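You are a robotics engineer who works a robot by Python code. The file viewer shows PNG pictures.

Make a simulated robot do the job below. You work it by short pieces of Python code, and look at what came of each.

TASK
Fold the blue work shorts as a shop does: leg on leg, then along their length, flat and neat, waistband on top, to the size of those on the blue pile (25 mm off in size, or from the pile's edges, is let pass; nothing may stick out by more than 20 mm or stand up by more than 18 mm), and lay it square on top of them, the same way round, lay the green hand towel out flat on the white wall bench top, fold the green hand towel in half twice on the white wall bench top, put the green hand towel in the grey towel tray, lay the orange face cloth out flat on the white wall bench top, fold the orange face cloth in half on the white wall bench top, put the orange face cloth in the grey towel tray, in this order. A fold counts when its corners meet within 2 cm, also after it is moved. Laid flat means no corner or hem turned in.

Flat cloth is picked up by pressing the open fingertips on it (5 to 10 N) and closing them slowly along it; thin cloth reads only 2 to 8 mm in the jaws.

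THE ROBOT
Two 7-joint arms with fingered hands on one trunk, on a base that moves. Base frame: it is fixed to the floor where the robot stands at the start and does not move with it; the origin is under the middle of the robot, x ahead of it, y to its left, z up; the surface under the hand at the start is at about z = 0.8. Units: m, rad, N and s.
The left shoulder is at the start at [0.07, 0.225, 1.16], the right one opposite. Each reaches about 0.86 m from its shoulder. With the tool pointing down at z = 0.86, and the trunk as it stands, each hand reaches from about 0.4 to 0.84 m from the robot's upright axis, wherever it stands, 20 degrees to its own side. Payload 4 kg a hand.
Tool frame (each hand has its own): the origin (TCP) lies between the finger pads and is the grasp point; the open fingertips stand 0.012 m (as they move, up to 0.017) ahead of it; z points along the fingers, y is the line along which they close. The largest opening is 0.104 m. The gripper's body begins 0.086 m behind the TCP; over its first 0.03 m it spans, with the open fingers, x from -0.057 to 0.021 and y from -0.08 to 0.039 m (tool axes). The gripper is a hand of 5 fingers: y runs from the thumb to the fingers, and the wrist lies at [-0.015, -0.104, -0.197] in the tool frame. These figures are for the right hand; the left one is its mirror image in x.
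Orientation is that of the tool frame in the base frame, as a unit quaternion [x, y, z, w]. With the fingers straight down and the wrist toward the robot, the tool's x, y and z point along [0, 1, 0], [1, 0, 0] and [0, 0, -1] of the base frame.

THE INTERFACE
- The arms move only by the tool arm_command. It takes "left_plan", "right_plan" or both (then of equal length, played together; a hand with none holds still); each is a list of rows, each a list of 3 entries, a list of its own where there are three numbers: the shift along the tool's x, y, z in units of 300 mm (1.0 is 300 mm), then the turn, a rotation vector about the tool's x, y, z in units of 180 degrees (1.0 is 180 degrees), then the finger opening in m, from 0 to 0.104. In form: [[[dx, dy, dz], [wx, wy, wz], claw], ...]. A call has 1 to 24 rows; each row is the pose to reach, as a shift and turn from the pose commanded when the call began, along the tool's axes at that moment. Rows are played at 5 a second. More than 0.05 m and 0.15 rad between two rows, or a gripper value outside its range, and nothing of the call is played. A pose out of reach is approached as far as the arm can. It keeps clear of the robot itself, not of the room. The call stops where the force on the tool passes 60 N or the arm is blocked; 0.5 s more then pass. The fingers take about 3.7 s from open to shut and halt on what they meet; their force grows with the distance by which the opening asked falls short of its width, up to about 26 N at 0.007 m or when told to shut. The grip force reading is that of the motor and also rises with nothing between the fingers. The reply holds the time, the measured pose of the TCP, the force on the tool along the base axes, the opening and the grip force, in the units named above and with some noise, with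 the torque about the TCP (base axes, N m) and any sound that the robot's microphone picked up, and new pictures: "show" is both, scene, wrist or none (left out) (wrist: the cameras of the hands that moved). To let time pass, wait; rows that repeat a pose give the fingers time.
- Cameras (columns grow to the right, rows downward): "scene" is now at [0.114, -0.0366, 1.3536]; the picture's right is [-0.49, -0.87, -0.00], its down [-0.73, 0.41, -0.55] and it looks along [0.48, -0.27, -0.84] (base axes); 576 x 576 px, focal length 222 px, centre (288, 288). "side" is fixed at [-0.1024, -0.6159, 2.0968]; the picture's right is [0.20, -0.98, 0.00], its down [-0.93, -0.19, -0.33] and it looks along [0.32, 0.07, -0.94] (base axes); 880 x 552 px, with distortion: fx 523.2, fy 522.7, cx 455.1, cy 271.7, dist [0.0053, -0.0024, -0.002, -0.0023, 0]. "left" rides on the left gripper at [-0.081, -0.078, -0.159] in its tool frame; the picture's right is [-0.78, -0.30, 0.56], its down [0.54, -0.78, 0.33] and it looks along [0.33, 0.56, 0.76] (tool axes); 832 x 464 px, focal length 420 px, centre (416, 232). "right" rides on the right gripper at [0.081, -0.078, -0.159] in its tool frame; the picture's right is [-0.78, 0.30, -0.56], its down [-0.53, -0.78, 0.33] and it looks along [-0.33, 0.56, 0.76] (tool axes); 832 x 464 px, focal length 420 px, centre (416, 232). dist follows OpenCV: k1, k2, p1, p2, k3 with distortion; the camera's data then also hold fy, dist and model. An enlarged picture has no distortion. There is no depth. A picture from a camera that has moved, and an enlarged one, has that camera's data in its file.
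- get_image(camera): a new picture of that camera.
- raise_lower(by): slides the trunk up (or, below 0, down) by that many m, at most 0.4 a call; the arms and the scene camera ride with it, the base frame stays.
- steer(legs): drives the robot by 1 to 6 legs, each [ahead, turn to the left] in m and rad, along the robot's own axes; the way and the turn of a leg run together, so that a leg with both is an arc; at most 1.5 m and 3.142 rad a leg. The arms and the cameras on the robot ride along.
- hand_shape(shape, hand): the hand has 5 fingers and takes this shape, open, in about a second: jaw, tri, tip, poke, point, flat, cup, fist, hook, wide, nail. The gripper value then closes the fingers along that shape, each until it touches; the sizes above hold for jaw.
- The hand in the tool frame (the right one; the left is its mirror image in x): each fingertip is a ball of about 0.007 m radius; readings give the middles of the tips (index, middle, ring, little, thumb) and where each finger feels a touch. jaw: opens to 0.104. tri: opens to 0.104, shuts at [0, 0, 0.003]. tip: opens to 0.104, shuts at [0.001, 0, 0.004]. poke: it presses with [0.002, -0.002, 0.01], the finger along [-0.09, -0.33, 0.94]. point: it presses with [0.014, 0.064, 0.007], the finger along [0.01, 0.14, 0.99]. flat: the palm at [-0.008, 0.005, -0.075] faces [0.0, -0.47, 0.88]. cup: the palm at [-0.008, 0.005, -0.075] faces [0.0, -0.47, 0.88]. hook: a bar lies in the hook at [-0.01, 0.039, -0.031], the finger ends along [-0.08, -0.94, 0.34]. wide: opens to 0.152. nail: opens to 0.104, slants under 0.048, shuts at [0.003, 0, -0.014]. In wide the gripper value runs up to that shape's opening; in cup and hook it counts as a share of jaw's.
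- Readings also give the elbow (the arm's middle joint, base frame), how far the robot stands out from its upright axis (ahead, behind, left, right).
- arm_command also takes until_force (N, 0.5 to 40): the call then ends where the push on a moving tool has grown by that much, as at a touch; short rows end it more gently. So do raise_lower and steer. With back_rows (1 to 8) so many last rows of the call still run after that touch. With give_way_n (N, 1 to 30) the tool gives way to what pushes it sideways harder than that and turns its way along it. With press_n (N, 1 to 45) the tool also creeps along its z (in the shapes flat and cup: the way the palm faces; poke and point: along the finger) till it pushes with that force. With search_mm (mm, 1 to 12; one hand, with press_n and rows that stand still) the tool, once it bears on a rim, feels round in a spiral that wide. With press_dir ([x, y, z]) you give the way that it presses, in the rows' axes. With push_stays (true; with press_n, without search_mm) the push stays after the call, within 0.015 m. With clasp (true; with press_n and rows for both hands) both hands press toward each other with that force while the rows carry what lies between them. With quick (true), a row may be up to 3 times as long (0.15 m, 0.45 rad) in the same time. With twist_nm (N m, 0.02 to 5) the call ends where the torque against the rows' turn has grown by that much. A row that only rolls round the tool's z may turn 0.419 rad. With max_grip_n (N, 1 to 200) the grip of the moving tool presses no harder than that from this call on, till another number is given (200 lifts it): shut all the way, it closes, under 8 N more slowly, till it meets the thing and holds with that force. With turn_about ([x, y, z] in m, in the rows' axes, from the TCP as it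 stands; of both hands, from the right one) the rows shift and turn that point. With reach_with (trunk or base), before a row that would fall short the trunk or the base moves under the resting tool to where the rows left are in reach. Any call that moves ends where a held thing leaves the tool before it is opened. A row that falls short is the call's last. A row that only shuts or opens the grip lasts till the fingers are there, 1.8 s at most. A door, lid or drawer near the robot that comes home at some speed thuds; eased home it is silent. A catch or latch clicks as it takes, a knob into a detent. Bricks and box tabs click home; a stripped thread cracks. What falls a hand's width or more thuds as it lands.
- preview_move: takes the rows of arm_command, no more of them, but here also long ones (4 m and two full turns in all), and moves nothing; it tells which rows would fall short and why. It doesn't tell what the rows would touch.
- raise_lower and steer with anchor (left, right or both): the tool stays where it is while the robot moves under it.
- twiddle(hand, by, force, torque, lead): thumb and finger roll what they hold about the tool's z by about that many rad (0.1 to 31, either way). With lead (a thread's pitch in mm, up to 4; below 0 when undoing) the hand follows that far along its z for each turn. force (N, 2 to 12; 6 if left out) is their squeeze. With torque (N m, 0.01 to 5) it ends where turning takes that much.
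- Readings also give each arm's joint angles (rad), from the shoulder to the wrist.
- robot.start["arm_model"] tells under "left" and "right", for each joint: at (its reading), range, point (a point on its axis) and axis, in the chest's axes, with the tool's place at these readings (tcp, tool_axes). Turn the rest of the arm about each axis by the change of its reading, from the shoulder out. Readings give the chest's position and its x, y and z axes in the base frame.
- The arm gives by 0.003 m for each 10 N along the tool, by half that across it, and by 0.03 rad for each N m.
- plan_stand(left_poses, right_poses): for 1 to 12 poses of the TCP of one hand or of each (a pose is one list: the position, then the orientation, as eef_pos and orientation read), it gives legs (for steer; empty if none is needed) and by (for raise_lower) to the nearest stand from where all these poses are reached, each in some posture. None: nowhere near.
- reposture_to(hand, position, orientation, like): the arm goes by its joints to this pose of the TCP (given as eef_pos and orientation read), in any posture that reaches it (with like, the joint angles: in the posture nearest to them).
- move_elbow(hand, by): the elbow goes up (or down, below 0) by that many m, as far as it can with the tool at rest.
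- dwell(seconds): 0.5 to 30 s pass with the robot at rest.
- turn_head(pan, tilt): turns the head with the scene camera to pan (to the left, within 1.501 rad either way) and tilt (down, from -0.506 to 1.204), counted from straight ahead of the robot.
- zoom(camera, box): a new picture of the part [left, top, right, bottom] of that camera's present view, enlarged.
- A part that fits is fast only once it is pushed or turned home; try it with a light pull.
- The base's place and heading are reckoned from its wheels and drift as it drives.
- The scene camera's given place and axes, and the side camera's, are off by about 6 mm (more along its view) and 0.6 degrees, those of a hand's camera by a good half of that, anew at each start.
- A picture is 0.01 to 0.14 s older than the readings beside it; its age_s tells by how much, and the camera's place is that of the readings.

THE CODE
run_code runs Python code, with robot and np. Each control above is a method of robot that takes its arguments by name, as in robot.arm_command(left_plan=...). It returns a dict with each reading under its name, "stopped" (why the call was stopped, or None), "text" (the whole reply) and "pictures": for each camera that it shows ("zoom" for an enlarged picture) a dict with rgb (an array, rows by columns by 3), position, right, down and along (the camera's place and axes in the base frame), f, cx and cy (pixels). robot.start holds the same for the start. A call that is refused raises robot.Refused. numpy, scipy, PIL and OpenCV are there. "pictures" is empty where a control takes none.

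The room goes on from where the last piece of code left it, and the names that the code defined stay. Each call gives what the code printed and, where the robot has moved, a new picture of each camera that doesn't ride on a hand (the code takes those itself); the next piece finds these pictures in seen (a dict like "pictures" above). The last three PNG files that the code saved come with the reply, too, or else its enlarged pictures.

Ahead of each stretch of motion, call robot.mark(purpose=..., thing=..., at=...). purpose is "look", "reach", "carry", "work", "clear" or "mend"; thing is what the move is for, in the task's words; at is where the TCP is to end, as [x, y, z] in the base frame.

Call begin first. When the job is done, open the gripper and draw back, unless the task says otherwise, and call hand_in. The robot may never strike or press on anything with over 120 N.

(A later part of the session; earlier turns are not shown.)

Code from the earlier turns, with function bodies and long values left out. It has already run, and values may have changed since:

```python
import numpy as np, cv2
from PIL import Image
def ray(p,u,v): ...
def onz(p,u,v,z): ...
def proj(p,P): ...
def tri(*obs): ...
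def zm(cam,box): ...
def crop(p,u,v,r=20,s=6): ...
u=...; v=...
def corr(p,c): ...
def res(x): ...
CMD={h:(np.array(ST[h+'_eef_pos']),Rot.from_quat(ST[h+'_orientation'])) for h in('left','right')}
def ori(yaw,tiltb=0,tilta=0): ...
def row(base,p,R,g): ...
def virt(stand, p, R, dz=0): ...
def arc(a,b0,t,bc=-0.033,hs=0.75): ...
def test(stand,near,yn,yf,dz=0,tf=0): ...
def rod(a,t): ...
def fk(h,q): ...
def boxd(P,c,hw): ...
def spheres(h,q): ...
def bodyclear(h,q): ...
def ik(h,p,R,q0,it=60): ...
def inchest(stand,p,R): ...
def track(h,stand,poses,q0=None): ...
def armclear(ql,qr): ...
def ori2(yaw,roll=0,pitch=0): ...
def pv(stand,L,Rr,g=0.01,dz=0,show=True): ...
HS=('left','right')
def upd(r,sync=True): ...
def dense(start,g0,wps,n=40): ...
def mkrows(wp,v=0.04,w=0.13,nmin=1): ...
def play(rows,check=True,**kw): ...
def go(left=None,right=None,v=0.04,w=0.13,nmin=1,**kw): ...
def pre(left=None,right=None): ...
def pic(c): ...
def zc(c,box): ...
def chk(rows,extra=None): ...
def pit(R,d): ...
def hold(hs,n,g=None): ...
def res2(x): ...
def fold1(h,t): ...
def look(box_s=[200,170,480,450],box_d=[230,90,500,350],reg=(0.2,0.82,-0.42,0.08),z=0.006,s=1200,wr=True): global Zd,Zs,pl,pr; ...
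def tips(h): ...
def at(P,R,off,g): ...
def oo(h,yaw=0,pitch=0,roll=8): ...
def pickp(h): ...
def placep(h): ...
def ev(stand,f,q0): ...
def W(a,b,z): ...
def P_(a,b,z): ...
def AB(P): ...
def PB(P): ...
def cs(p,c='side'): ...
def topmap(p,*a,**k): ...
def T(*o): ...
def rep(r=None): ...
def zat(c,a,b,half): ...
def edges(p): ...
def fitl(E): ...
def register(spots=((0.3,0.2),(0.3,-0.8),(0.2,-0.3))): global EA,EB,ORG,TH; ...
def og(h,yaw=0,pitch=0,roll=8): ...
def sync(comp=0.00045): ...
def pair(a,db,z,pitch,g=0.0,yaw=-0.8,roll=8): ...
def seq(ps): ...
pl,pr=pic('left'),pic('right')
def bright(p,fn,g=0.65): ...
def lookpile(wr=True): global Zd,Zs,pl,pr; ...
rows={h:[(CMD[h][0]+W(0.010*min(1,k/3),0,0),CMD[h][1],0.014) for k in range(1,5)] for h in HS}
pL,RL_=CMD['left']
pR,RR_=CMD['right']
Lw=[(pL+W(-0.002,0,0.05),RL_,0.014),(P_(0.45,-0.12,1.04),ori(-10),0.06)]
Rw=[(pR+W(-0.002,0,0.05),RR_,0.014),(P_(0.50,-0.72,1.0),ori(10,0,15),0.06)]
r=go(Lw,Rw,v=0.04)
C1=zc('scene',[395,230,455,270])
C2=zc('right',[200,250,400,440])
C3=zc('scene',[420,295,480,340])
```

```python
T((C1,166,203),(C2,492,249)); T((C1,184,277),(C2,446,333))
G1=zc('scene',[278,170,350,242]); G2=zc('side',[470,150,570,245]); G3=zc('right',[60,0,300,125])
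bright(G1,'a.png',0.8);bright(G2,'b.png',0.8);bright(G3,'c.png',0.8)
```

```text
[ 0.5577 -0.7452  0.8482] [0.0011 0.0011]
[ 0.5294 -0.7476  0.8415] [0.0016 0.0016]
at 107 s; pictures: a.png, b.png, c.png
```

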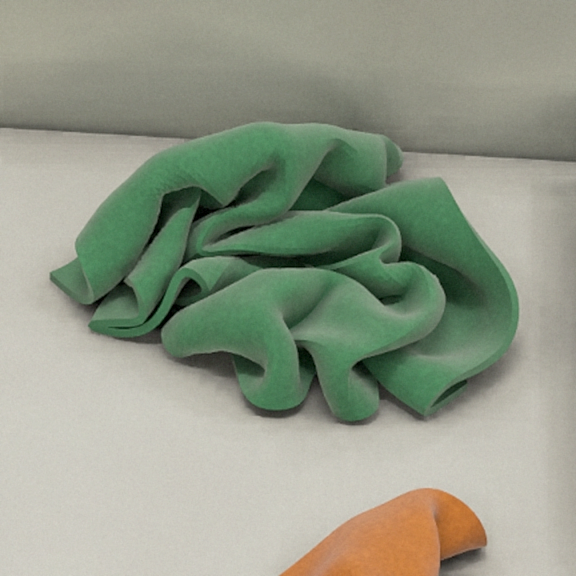

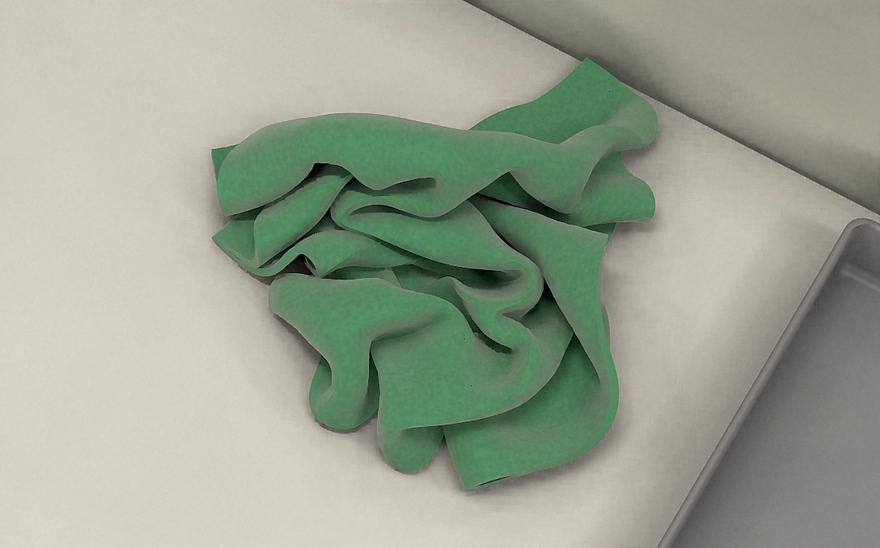

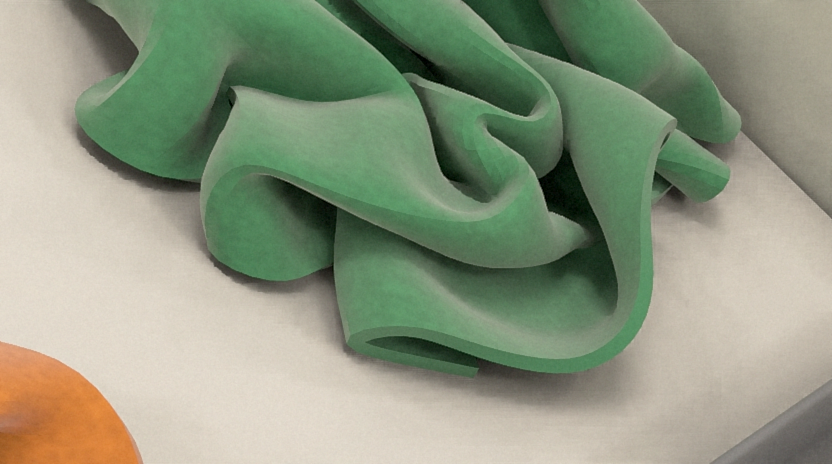

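```python
sync()
Rp=og('right',-10,4,3)
robot.mark(purpose='work',thing='blue work shorts',at=P_(0.287,-0.783,0.853).tolist())
r=go(None,[(P_(0.33,-0.775,0.92),Rp,0.025),(P_(0.288,-0.783,0.857),Rp,0.012)],v=0.04)
r=play(hold(['right'],8),press_n=12); rep(r)
sync(); p,R=CMD['right']
robot.mark(purpose='clear',thing='blue work shorts',at=P_(0.36,-0.52,1.04).tolist())
r=go(None,[(p+W(0,0,0.05),R,0.015),(P_(0.40,-0.52,1.02),ori(15,0,10),0.06)],v=0.04); rep(r); lookpile(False)
```

```text
left [ 0.4507 -0.1188  1.0401] F [1.  0.2 0.6] open 0.0585 gf 0.1 q [ 1.54  1.02 -1.29  1.69  1.28 -1.25  0.51]
right [ 0.2893 -0.7824  0.849 ] F [-3.5 -2.1 11.4] open 0.0072 gf 0.4 q [ 0.48  1.55 -0.94  2.22  0.55 -0.83  1.3 ]
t 111.0 stopped None chest [-0.155 -0.41   1.161] hd 0.2
left [ 0.4515 -0.1192  1.0399] F [ 0.6  0.2 -0.2] open 0.0585 gf 0.0 q [ 1.54  1.02 -1.29  1.69  1.28 -1.25  0.51]
right [ 0.4019 -0.5204  1.0182] F [-0.9  0.1  0.4] open 0.0593 gf 0.1 q [ 1.13  0.64 -0.92  2.05  0.74 -1.57  0.81]
t 114.2 stopped None chest [-0.154 -0.41   1.162] hd 0.3
at 114 s; pictures: scene, side, b.png, c.png, a.png
```

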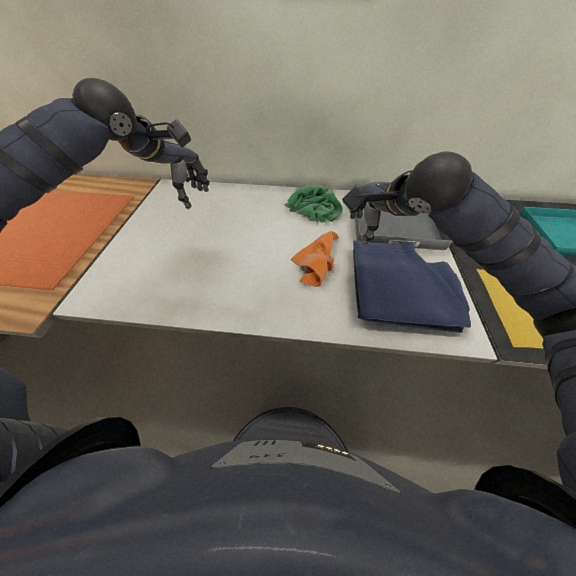

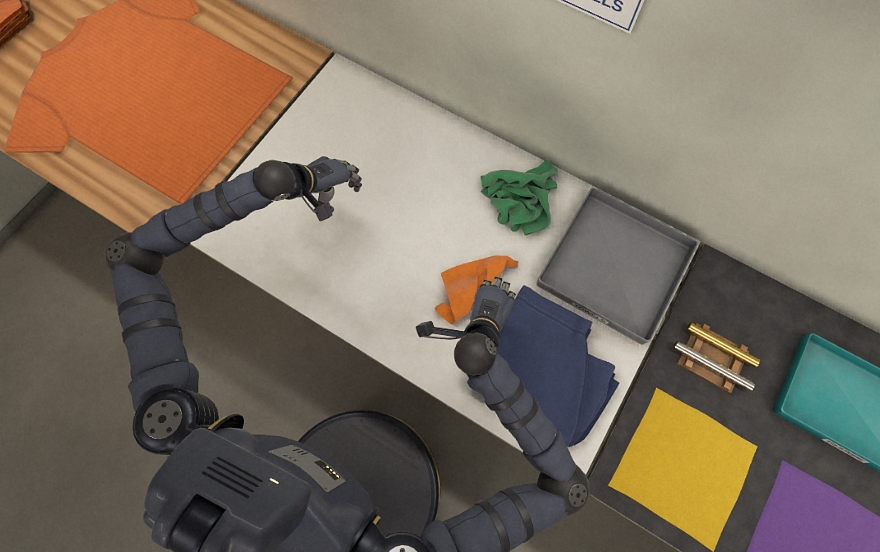

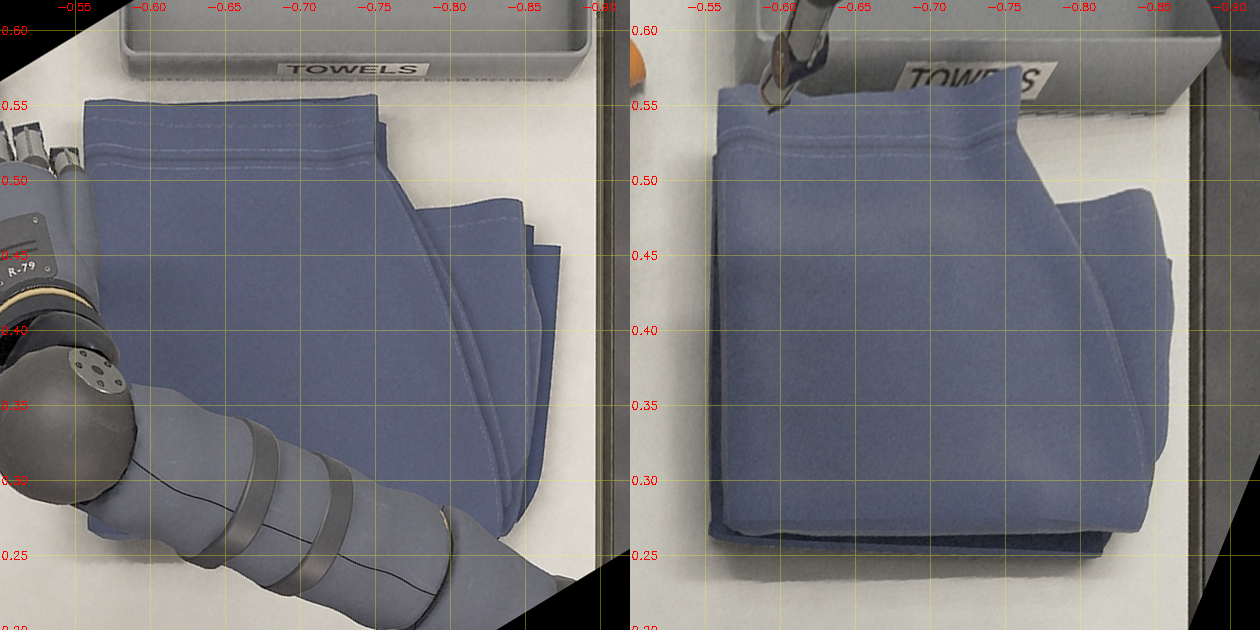

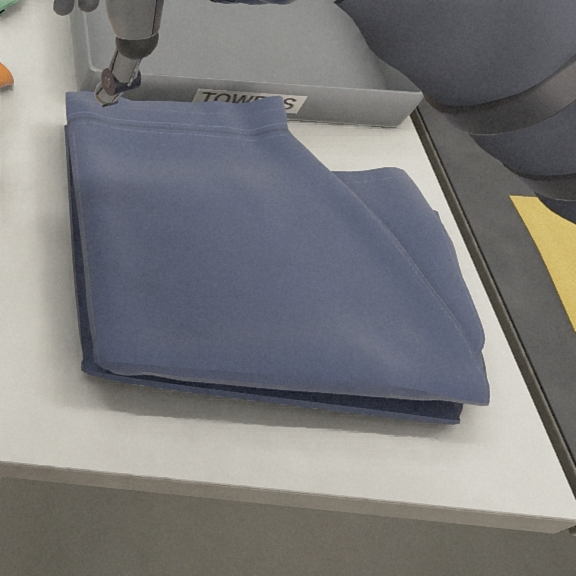

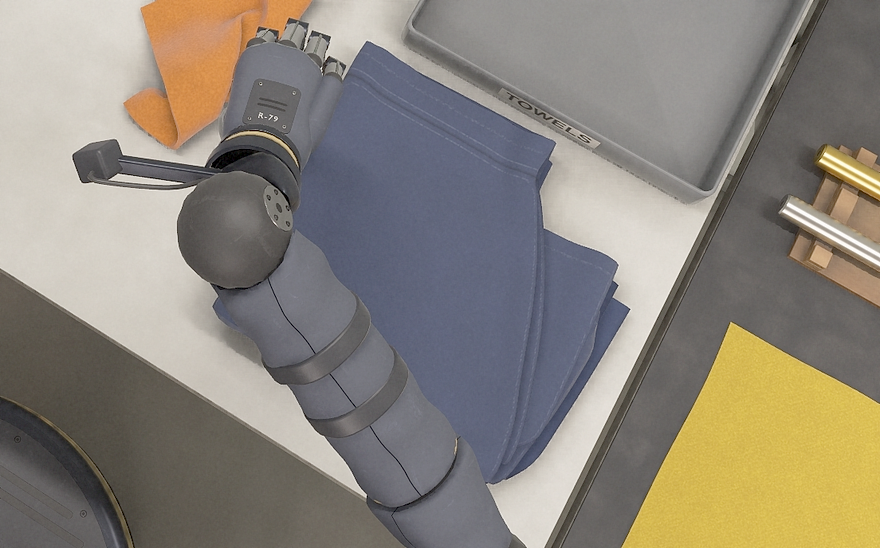

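```python
robot.mark(purpose='reach',thing='green hand towel',at=P_(0.775,-0.31,0.82).tolist())
r=upd(robot.steer(legs=[[0,float(np.radians(41))],[0.185,float(np.radians(-35))]])); 
register(spots=((0.45,0.25),(0.3,-0.8),(0.2,-0.3),(0.3,0.1))); rep(r)
G1=zat('scene',0.8,-0.42,45); bright(G1,'a.png',0.8)
G3=pic('left'); G4=pic('right'); bright({'rgb':np.vstack([G3['rgb'],G4['rgb']])},'b.png',0.9)
Image.fromarray(np.hstack([topmap(p,0.64,0.95,-0.58,-0.26,0.805,1900) for p in(cs(zm('side',[470,150,570,245])),G1)])).save('c.png')
```

```text
reg [ 0.0002 -0.0018 -0.0037] {'F': 113, 'L': 103, 'R': 13} 0.0002
left [0.5839 0.0129 1.0397] F [ 0.3 -0.1  0.2] open 0.0585 gf 0.0 q [ 1.53  1.02 -1.29  1.69  1.28 -1.25  0.51]
right [ 0.5741 -0.3917  1.0187] F [-0.9 -1.1  0.5] open 0.0593 gf 0.1 q [ 1.13  0.64 -0.92  2.05  0.74 -1.57  0.81]
t 118.8 stopped None chest [ 0.009 -0.336  1.162] hd 5.9
at 119 s; pictures: scene, side, a.png, b.png, c.png
```

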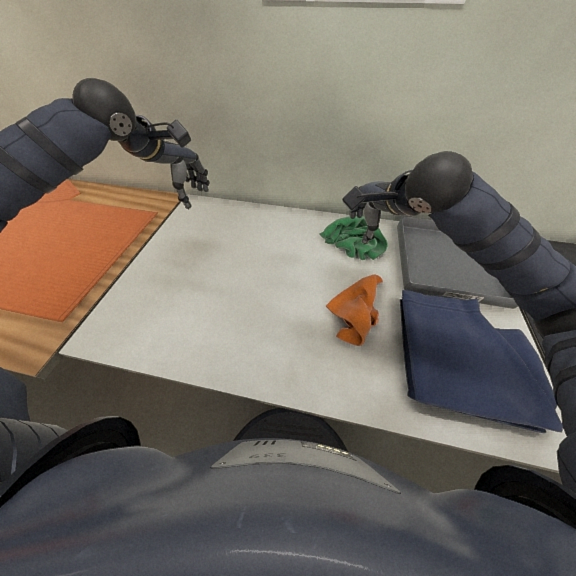

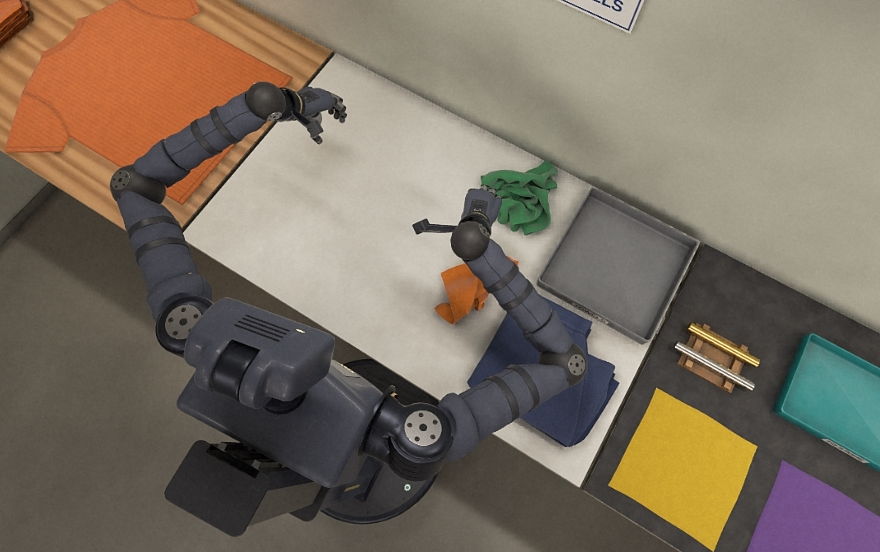

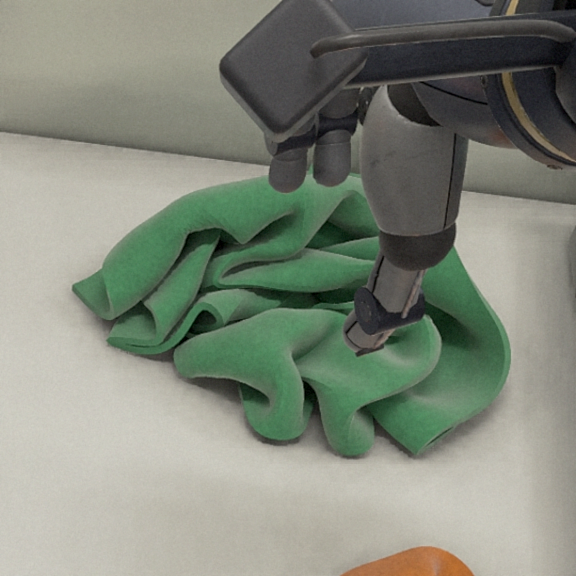

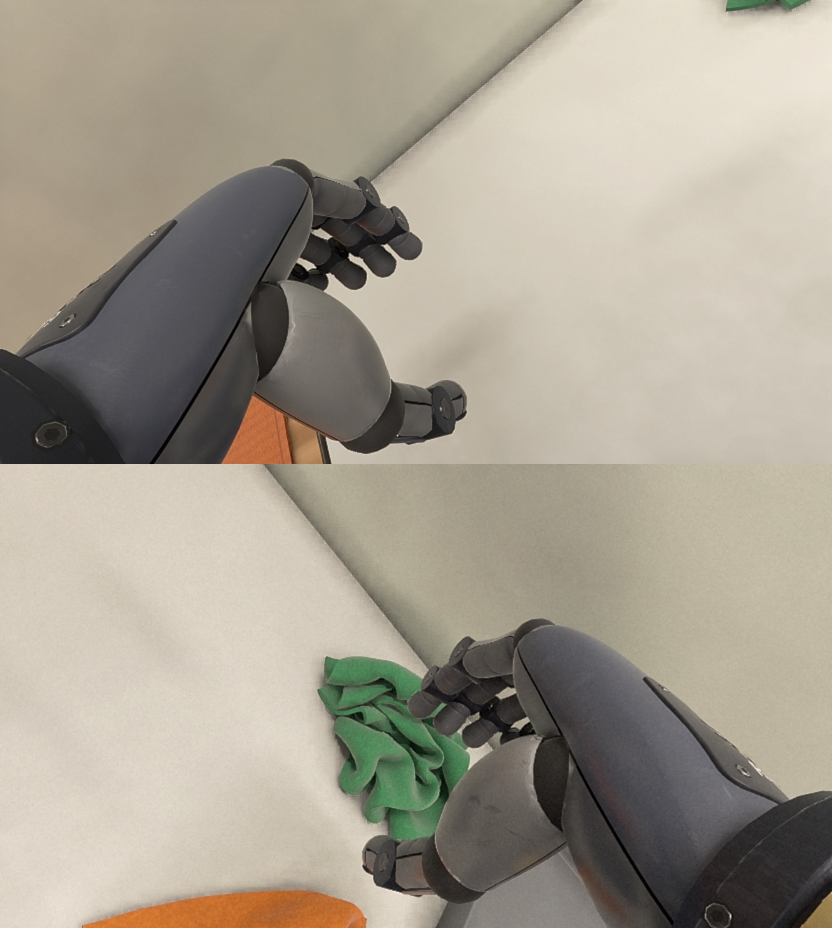

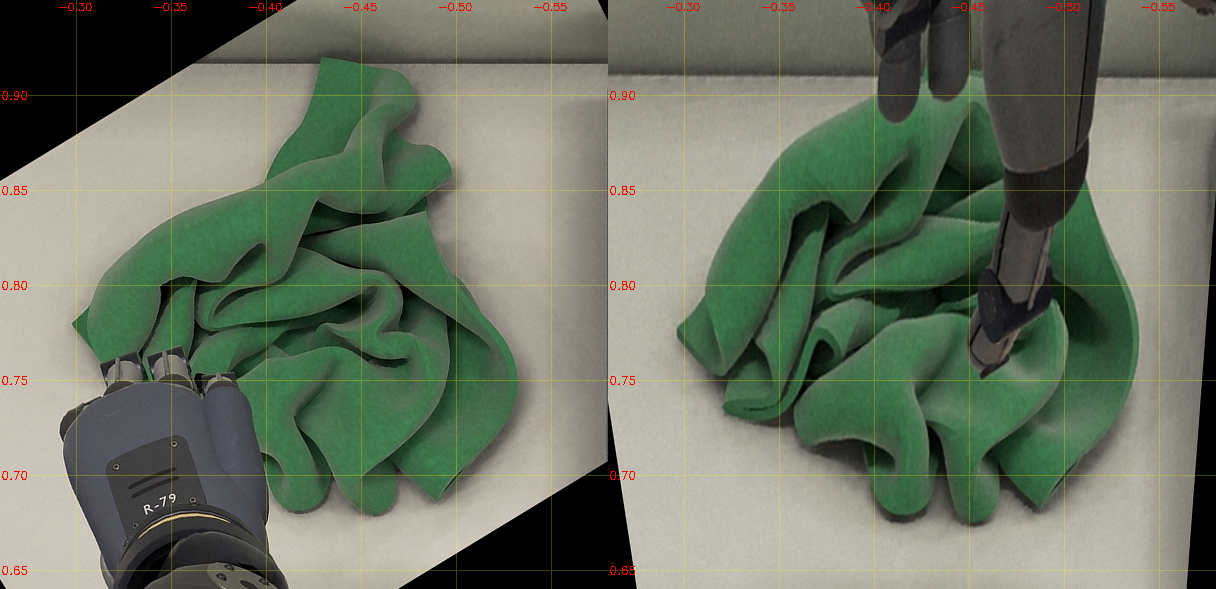

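```python
sync()
robot.mark(purpose='reach',thing='green hand towel',at=P_(0.775,-0.305,0.82).tolist())
r=go([(P_(0.72,-0.25,0.93),ori(-25,0,15),0.05)],[(P_(0.45,-0.55,1.03),ori(20,0,25),0.06)],v=0.04); rep(r)
pl=pic('left'); bright(pl,'a.png',0.9)
u,v=proj(pl,P_(0.785,-0.335,0.815)); print(u,v)
G3=zc('left',[int(max(0,u-130)),int(max(0,v-110)),int(min(832,u+130)),int(v+90)]); bright(G3,'b.png',0.8)
G1=zat('scene',0.8,-0.40,45); bright(G1,'c.png',0.8)
```

```text
NOT PLAYED 0 8 right hand would fall short: row 6, 7, 8 (row 6: joint 4 at its end (1 is at the shoulder); short by 0.017 m and 0.017 rad; the last pose is in reach with the trunk moved by -0.15 m; with reach_with the robot looks for a place from which the rows are in reach)
Traceback (most recent call last):
  File "code60", line 4, in <module>
    r=go([(P_(0.72,-0.25,0.93),ori(-25,0,15),0.05)],[(P_(0.45,-0.55,1.03),ori(20,0,25),0.06)],v=0.04); rep(r)
  File "code11", line 49, in go
    return play(mkrows(wp,v,w,nmin),**kw)
  File "code11", line 38, in play
    print('NOT PLAYED',i,j,'\n'.join(l[:400] for l in t.split('\n') if 'fingertips' not in l)); raise RuntimeError('short')
                                                                                                ^^^^^^^^^^^^^^^^^^^^^^^^^^^
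RuntimeError: short
at 119 s; pictures: scene, side
```

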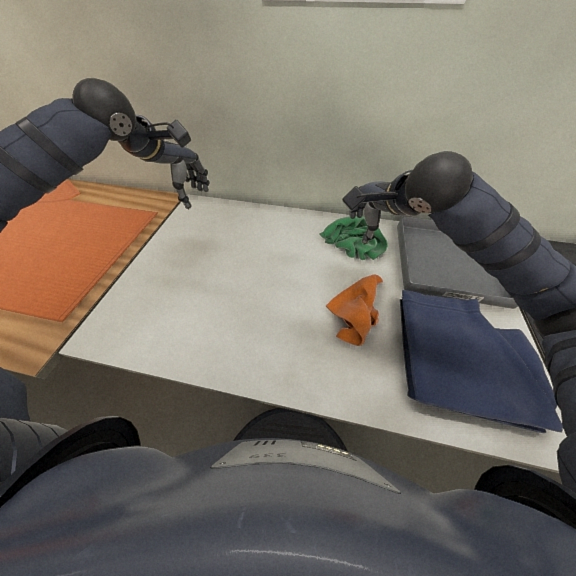

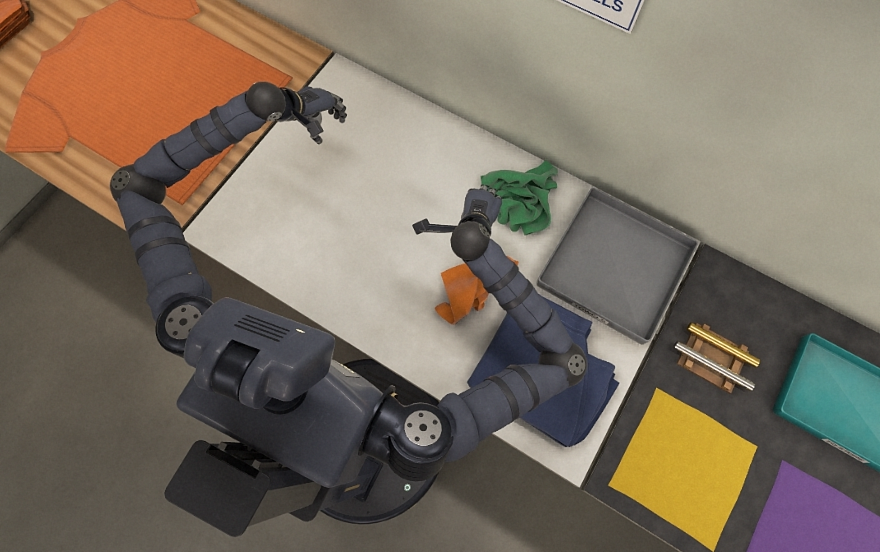

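```python
r=go([(P_(0.72,-0.25,0.93),ori(-25,0,15),0.05)],[(P_(0.53,-0.56,1.02),ori(25,0,12),0.06)],v=0.04); rep(r)
pl=pic('left'); bright(pl,'a.png',0.9)
u,v=proj(pl,P_(0.785,-0.335,0.815)); print(u,v)
G3=zc('left',[int(max(0,u-130)),int(max(0,v-110)),int(min(832,u+130)),int(v+90)]); bright(G3,'b.png',0.8)
G1=zat('scene',0.8,-0.40,45); bright(G1,'c.png',0.8)
```

```text
left [ 0.7207 -0.2517  0.9293] F [-0.3  0.1  0.6] open 0.0509 gf 0.1 q [ 1.36  0.34 -1.42  1.27  0.85 -0.82  0.54]
right [ 0.5306 -0.5608  1.0195] F [-1.   0.1  0.4] open 0.0593 gf 0.1 q [ 0.86  1.28 -0.65  2.26  1.06 -1.18  0.55]
t 121.4 stopped None chest [ 0.01  -0.336  1.162] hd 5.9
554.9794035154754 224.95455640433872
at 121 s; pictures: scene, side, a.png, b.png, c.png
```

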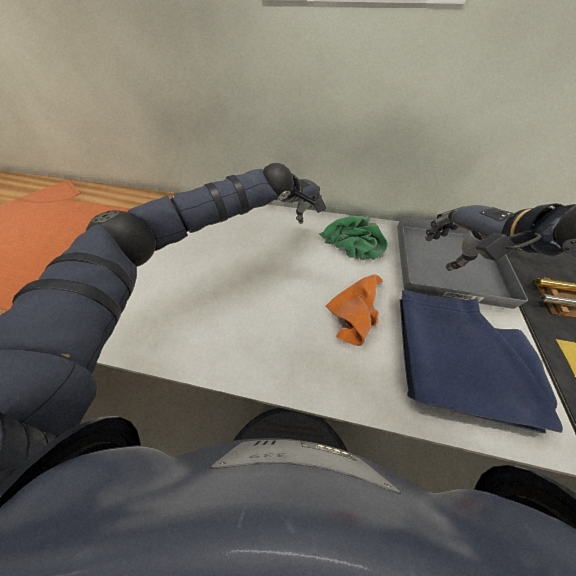

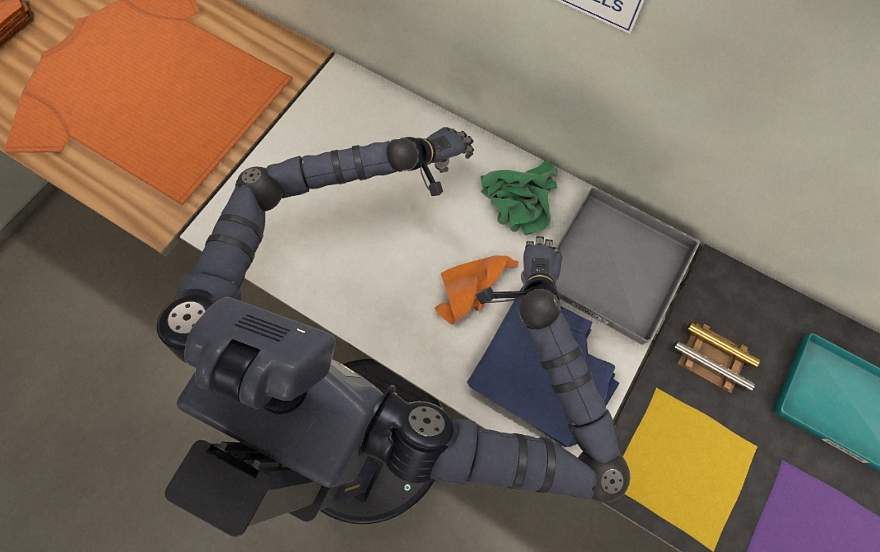

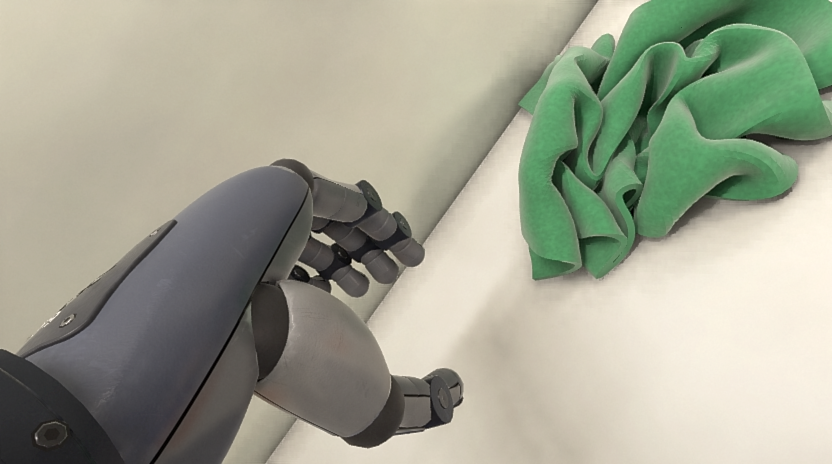

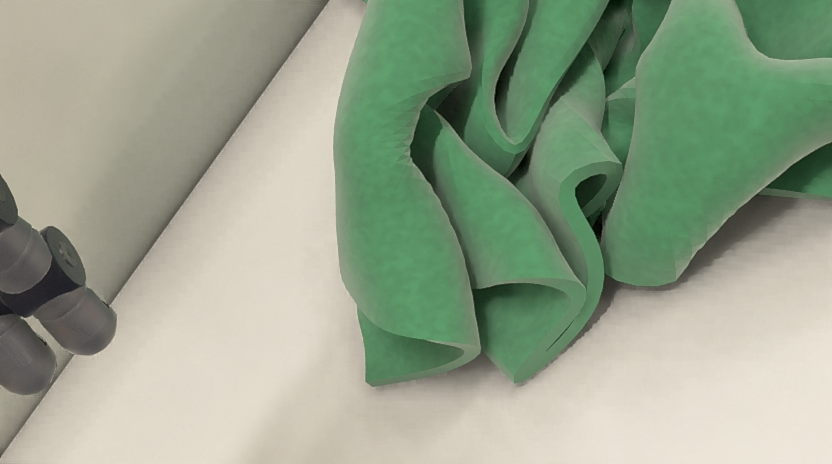

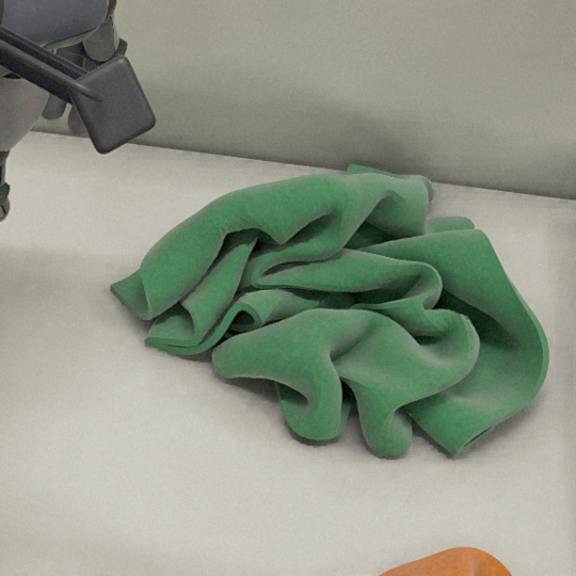

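```python
c1=T((G3,369,383),(G1,110,288)); T((G3,478,350),(G1,148,319)); print(PB(onz(G3,369,383,0.803)),PB(onz(G3,357,305,0.803)),PB(onz(G3,400,335,0.82)))
```

```text
[ 0.7912 -0.2951  0.7905] [0.0006 0.0006]
[ 0.7574 -0.3207  0.8015] [0.0004 0.0004]
[ 0.78108845 -0.29446434  0.803     ] [ 0.80430134 -0.31344204  0.803     ] [ 0.7687815 -0.3112357  0.82     ]
at 121 s; pictures: none, as the robot has not moved
```

```python
sync()
thL=np.array([0.0,-0.0275,0.0037])
R1=ori(-5,0,18)
r=go([at(P_(0.775,-0.292,0.86),R1,thL,0.04),at(P_(0.779,-0.303,0.815),R1,thL,0.04)],None,v=0.03,nmin=5)
r=play(hold(['left'],6),press_n=5); rep(r); print(np.array([PB(t) for t in tips('left')]).round(4))
pl=pic('left'); bright(pl,'a.png',0.9)
G1=zat('scene',0.79,-0.33,35); bright(G1,'c.png',0.8)
```

```text
left [ 0.8047 -0.3039  0.823 ] F [0.3 1.2 1.4] open 0.041 gf 0.1 q [ 1.24 -0.3  -1.34  0.14  0.61 -0.44  0.69]
right [ 0.5305 -0.561   1.0194] F [-0.2 -0.1 -0.1] open 0.0593 gf 0.1 q [ 0.86  1.28 -0.65  2.26  1.06 -1.18  0.55]
t 124.9 stopped None chest [ 0.01  -0.337  1.162] hd 5.9
[[ 0.8305 -0.3125  0.8269]
 [ 0.8324 -0.295   0.8276]
 [ 0.8335 -0.2785  0.8325]
 [ 0.8324 -0.2649  0.8449]
 [ 0.7791 -0.3017  0.8117]]
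at 125 s; pictures: scene, side, a.png, c.png
```

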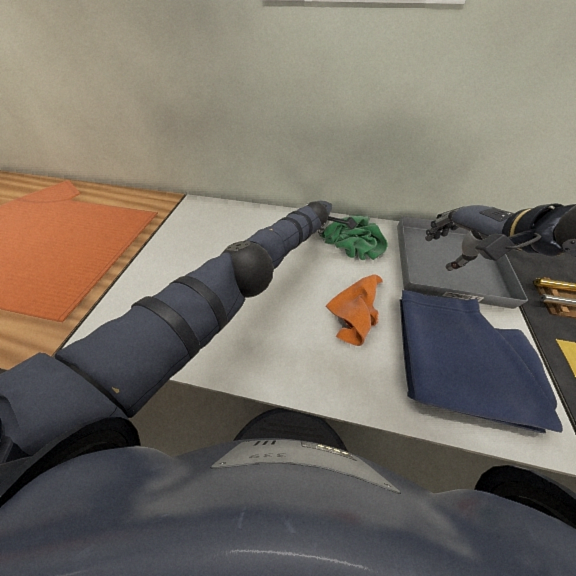

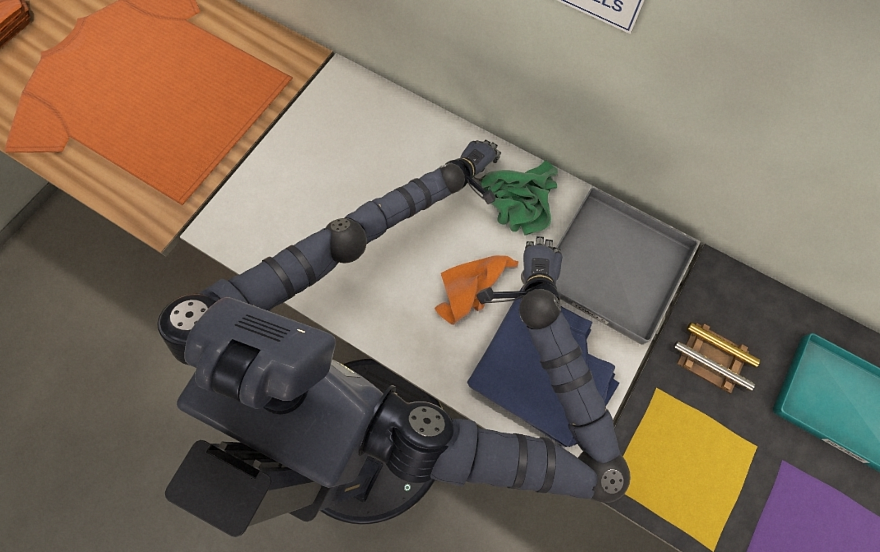

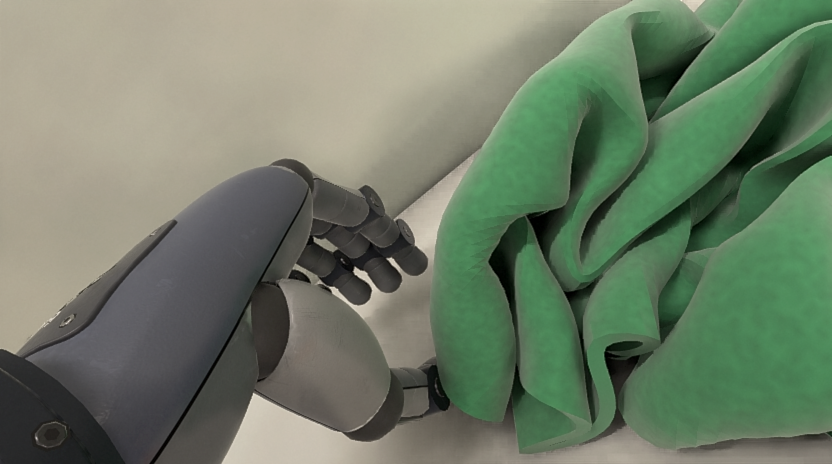

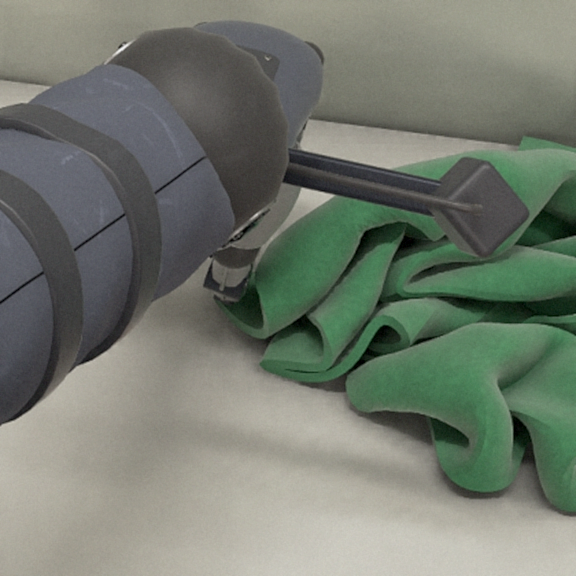

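```python
sync(); p,R=CMD['left']; p=p+W(0,-0.001,-0.003)
robot.mark(purpose='work',thing='green hand towel',at=(p+W(-0.04,0.08,0)).tolist())
rows={'left':[(p,R,0.04)]*4+[(p+W(-0.035,0.085,0)*s,R,0.04) for s in(0.04,0.12,0.24,0.38,0.54,0.7,0.86,1.0)]}
r=play(rows,press_n=4); rep(r); print(np.array([PB(t) for t in tips('left')]).round(4))
pl=pic('left'); bright(pl,'a.png',0.9)
G1=zat('scene',0.77,-0.31,45); bright(G1,'c.png',0.8)
```

```text
left [ 0.8034 -0.3048  0.822 ] F [-0.2  1.8  5.8] open 0.0388 gf 0.0 q [ 1.24 -0.31 -1.34  0.13  0.61 -0.43  0.68]
right [ 0.5296 -0.5612  1.0197] F [-0.1 -0.1 -0.1] open 0.0593 gf 0.1 q [ 0.86  1.29 -0.65  2.26  1.06 -1.18  0.55]
t 125.6 stopped None chest [ 0.009 -0.337  1.162] hd 5.9
[[ 0.8292 -0.3134  0.8259]
 [ 0.8311 -0.2959  0.8266]
 [ 0.8322 -0.2794  0.8316]
 [ 0.8312 -0.2659  0.844 ]
 [ 0.7803 -0.302   0.8113]]
at 126 s; pictures: scene, side, a.png, c.png
```

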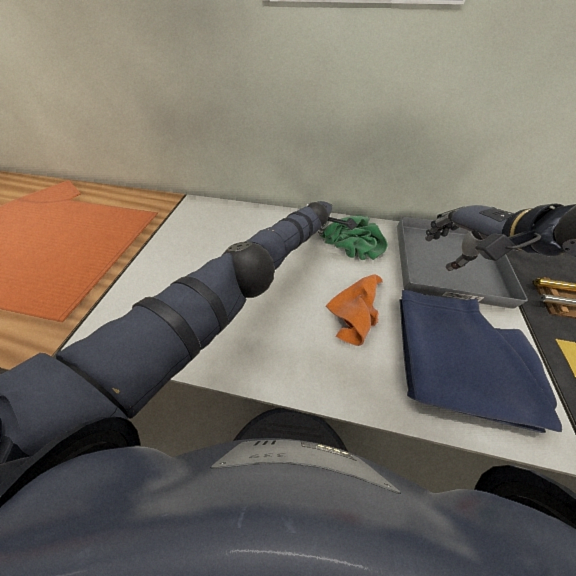

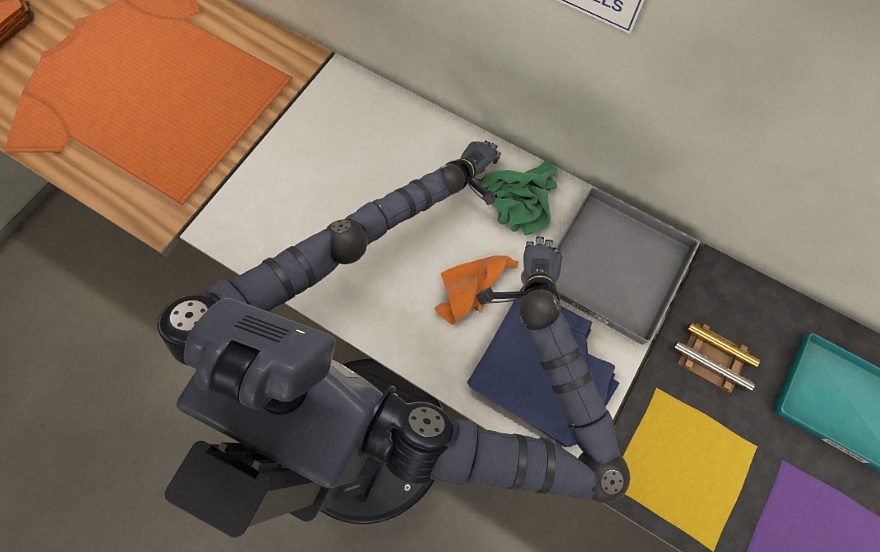

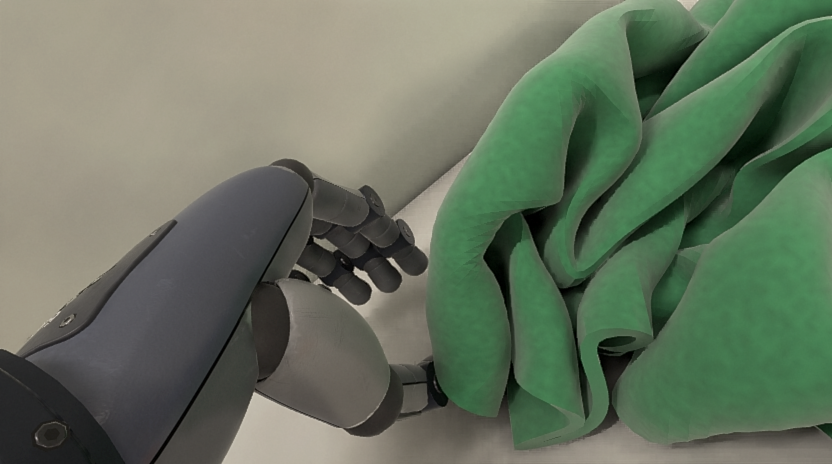

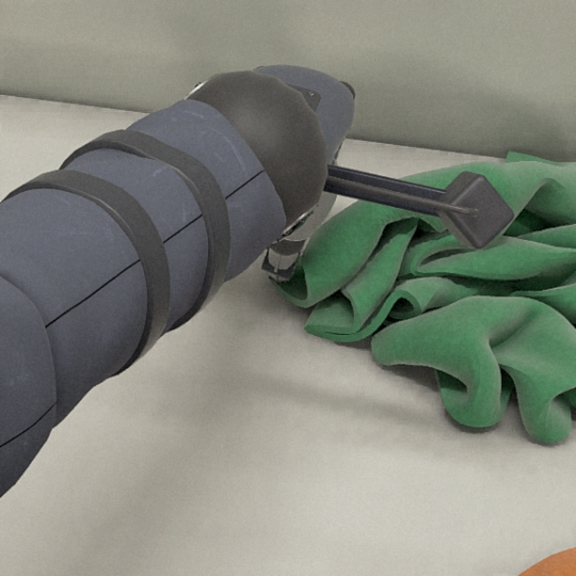

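```python
print(r['text'][:700]); print([l for l in r['text'].split('\n')][-8:])
```

```text
time_s: 125.6
left_eef_pos: [0.6448, -0.5819, 0.822]
left_orientation: [0.84, 0.52, 0.094, 0.126]
left_force: [0.5, 1.7, 5.8]
left_torque: [0.14, 0.22, 0.06]
left_opening: 0.0388
left_gripper_force: 0.0
left_shape: jaw
left_fingertips: [[-0.0063, 0.0264, 0.0043], [0.0113, 0.0269, 0.0042], [0.028, 0.028, -0.0002], [0.0417, 0.0296, -0.0123], [0.0005, -0.0254, 0.003]]
left_joint angles: [1.241, -0.311, -1.34, 0.131, 0.607, -0.429, 0.684]
left_elbow: [0.272, -0.318, 1.066]
left hand out of reach, approached as far as the arm can: row 1 (row 1: the arm is stretched; short by 0.001 m and 0.0 rad)
right_eef_pos: [0.2964, -0.721, 1.0197]
right_orientation: [0.681, 0.725, 0.039, 0.098]
right_force: [
['right_elbow: [-0.097, -0.884, 1.106]', "left joints allow a turn about the tool's z of: [0.0, 0.0]", 'trunk travel left (down, up): [-0.657, 0.283]', 'robot x, y, heading: [-0.1043, -0.3231, -0.27]', 'stands out: [0.85, 0.27, 0.31, 0.62]', 'chest position: [-0.1068, -0.3224, 1.1619]', 'chest axes: [[0.9635, -0.2679, 0.0006], [0.2679, 0.9635, 0.0001], [-0.0007, 0.0, 1.0]]', 'head pan, tilt: [0.099, 0.948]']
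at 126 s; pictures: none, as the robot has not moved
```

```python
sync(); p,R=CMD['left']
rows={'left':[(p+W(-0.05,0.09,0)*s,R,0.04) for s in(0.05,0.13,0.24,0.38,0.54,0.7,0.86,1.0)]}
r=play(rows,press_n=4.5); rep(r); print(np.array([PB(t) for t in tips('left')]).round(4))
pl=pic('left'); bright(pl,'a.png',0.9)
G1=zat('scene',0.77,-0.31,50); bright(G1,'c.png',0.8)
```

```text
left [ 0.8034 -0.3041  0.8217] F [0.7 0.5 5.5] open 0.0395 gf 0.1 q [ 1.24 -0.3  -1.34  0.14  0.61 -0.44  0.69]
right [ 0.5294 -0.5615  1.0197] F [ 0.  -0.1  0. ] open 0.0593 gf 0.1 q [ 0.86  1.29 -0.65  2.26  1.06 -1.18  0.55]
t 126.1 stopped None chest [ 0.009 -0.337  1.162] hd 5.9
[[ 0.8292 -0.3128  0.8256]
 [ 0.8311 -0.2953  0.8263]
 [ 0.8322 -0.2787  0.8312]
 [ 0.8312 -0.2652  0.8436]
 [ 0.7803 -0.3014  0.811 ]]
at 126 s; pictures: scene, side, a.png, c.png
```

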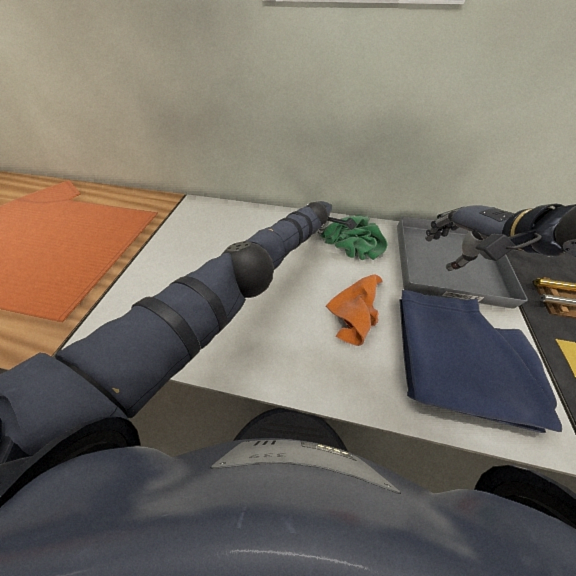

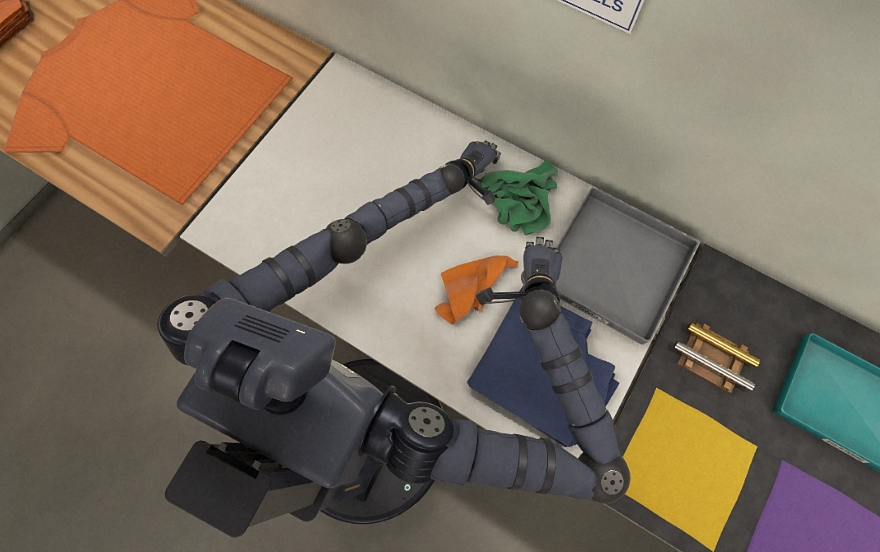

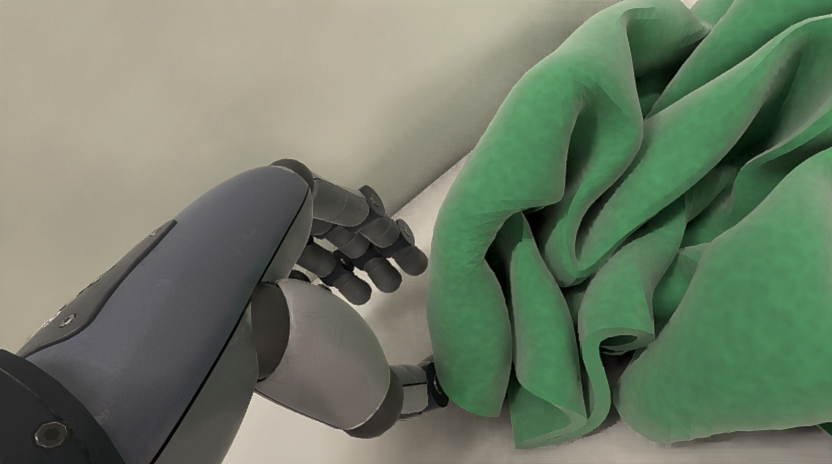

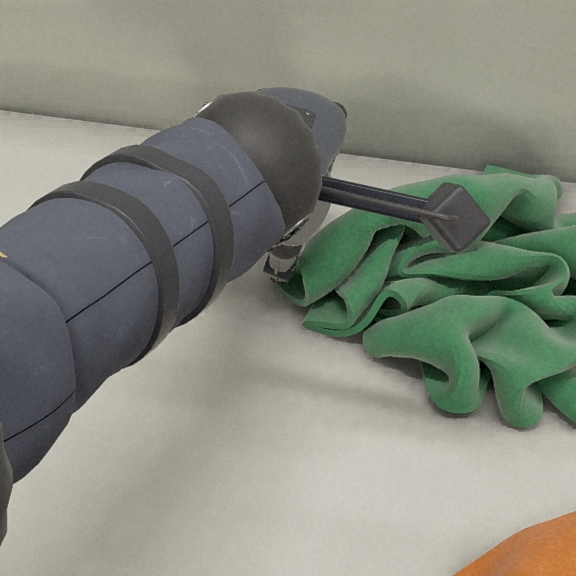

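```python
print([l for l in r['text'].split('\n') if 'reach' in l])
sync(); p,R=CMD['left']
rows={'left':[(p+W(-0.05,0.09,0)*s,R,0.04) for s in(0.05,0.13,0.24,0.38,0.54,0.7,0.86,1.0)]}
r=play(rows); rep(r); print(np.array([PB(t) for t in tips('left')]).round(4))
pl=pic('left'); bright(pl,'a.png',0.9)
G1=zat('scene',0.77,-0.31,50); bright(G1,'c.png',0.8)
```

```text
['left hand out of reach, approached as far as the arm can: row 1 (row 1: joint 4 at its end (1 is at the shoulder); short by 0.002 m and 0.0 rad)']
left [ 0.7518 -0.2128  0.8222] F [ 0.6 -1.6  3.9] open 0.0407 gf 0.0 q [ 1.04  0.23 -1.18  1.05  0.32 -0.76  0.85]
right [ 0.5296 -0.5611  1.0198] F [-1.  -0.7  0.9] open 0.0593 gf 0.0 q [ 0.86  1.29 -0.65  2.26  1.07 -1.18  0.55]
t 128.6 stopped None chest [ 0.009 -0.336  1.162] hd 5.9
[[ 0.7776 -0.2214  0.8261]
 [ 0.7795 -0.2039  0.8268]
 [ 0.7806 -0.1874  0.8317]
 [ 0.7794 -0.1738  0.8441]
 [ 0.7262 -0.2101  0.811 ]]
at 129 s; pictures: scene, side, a.png, c.png
```

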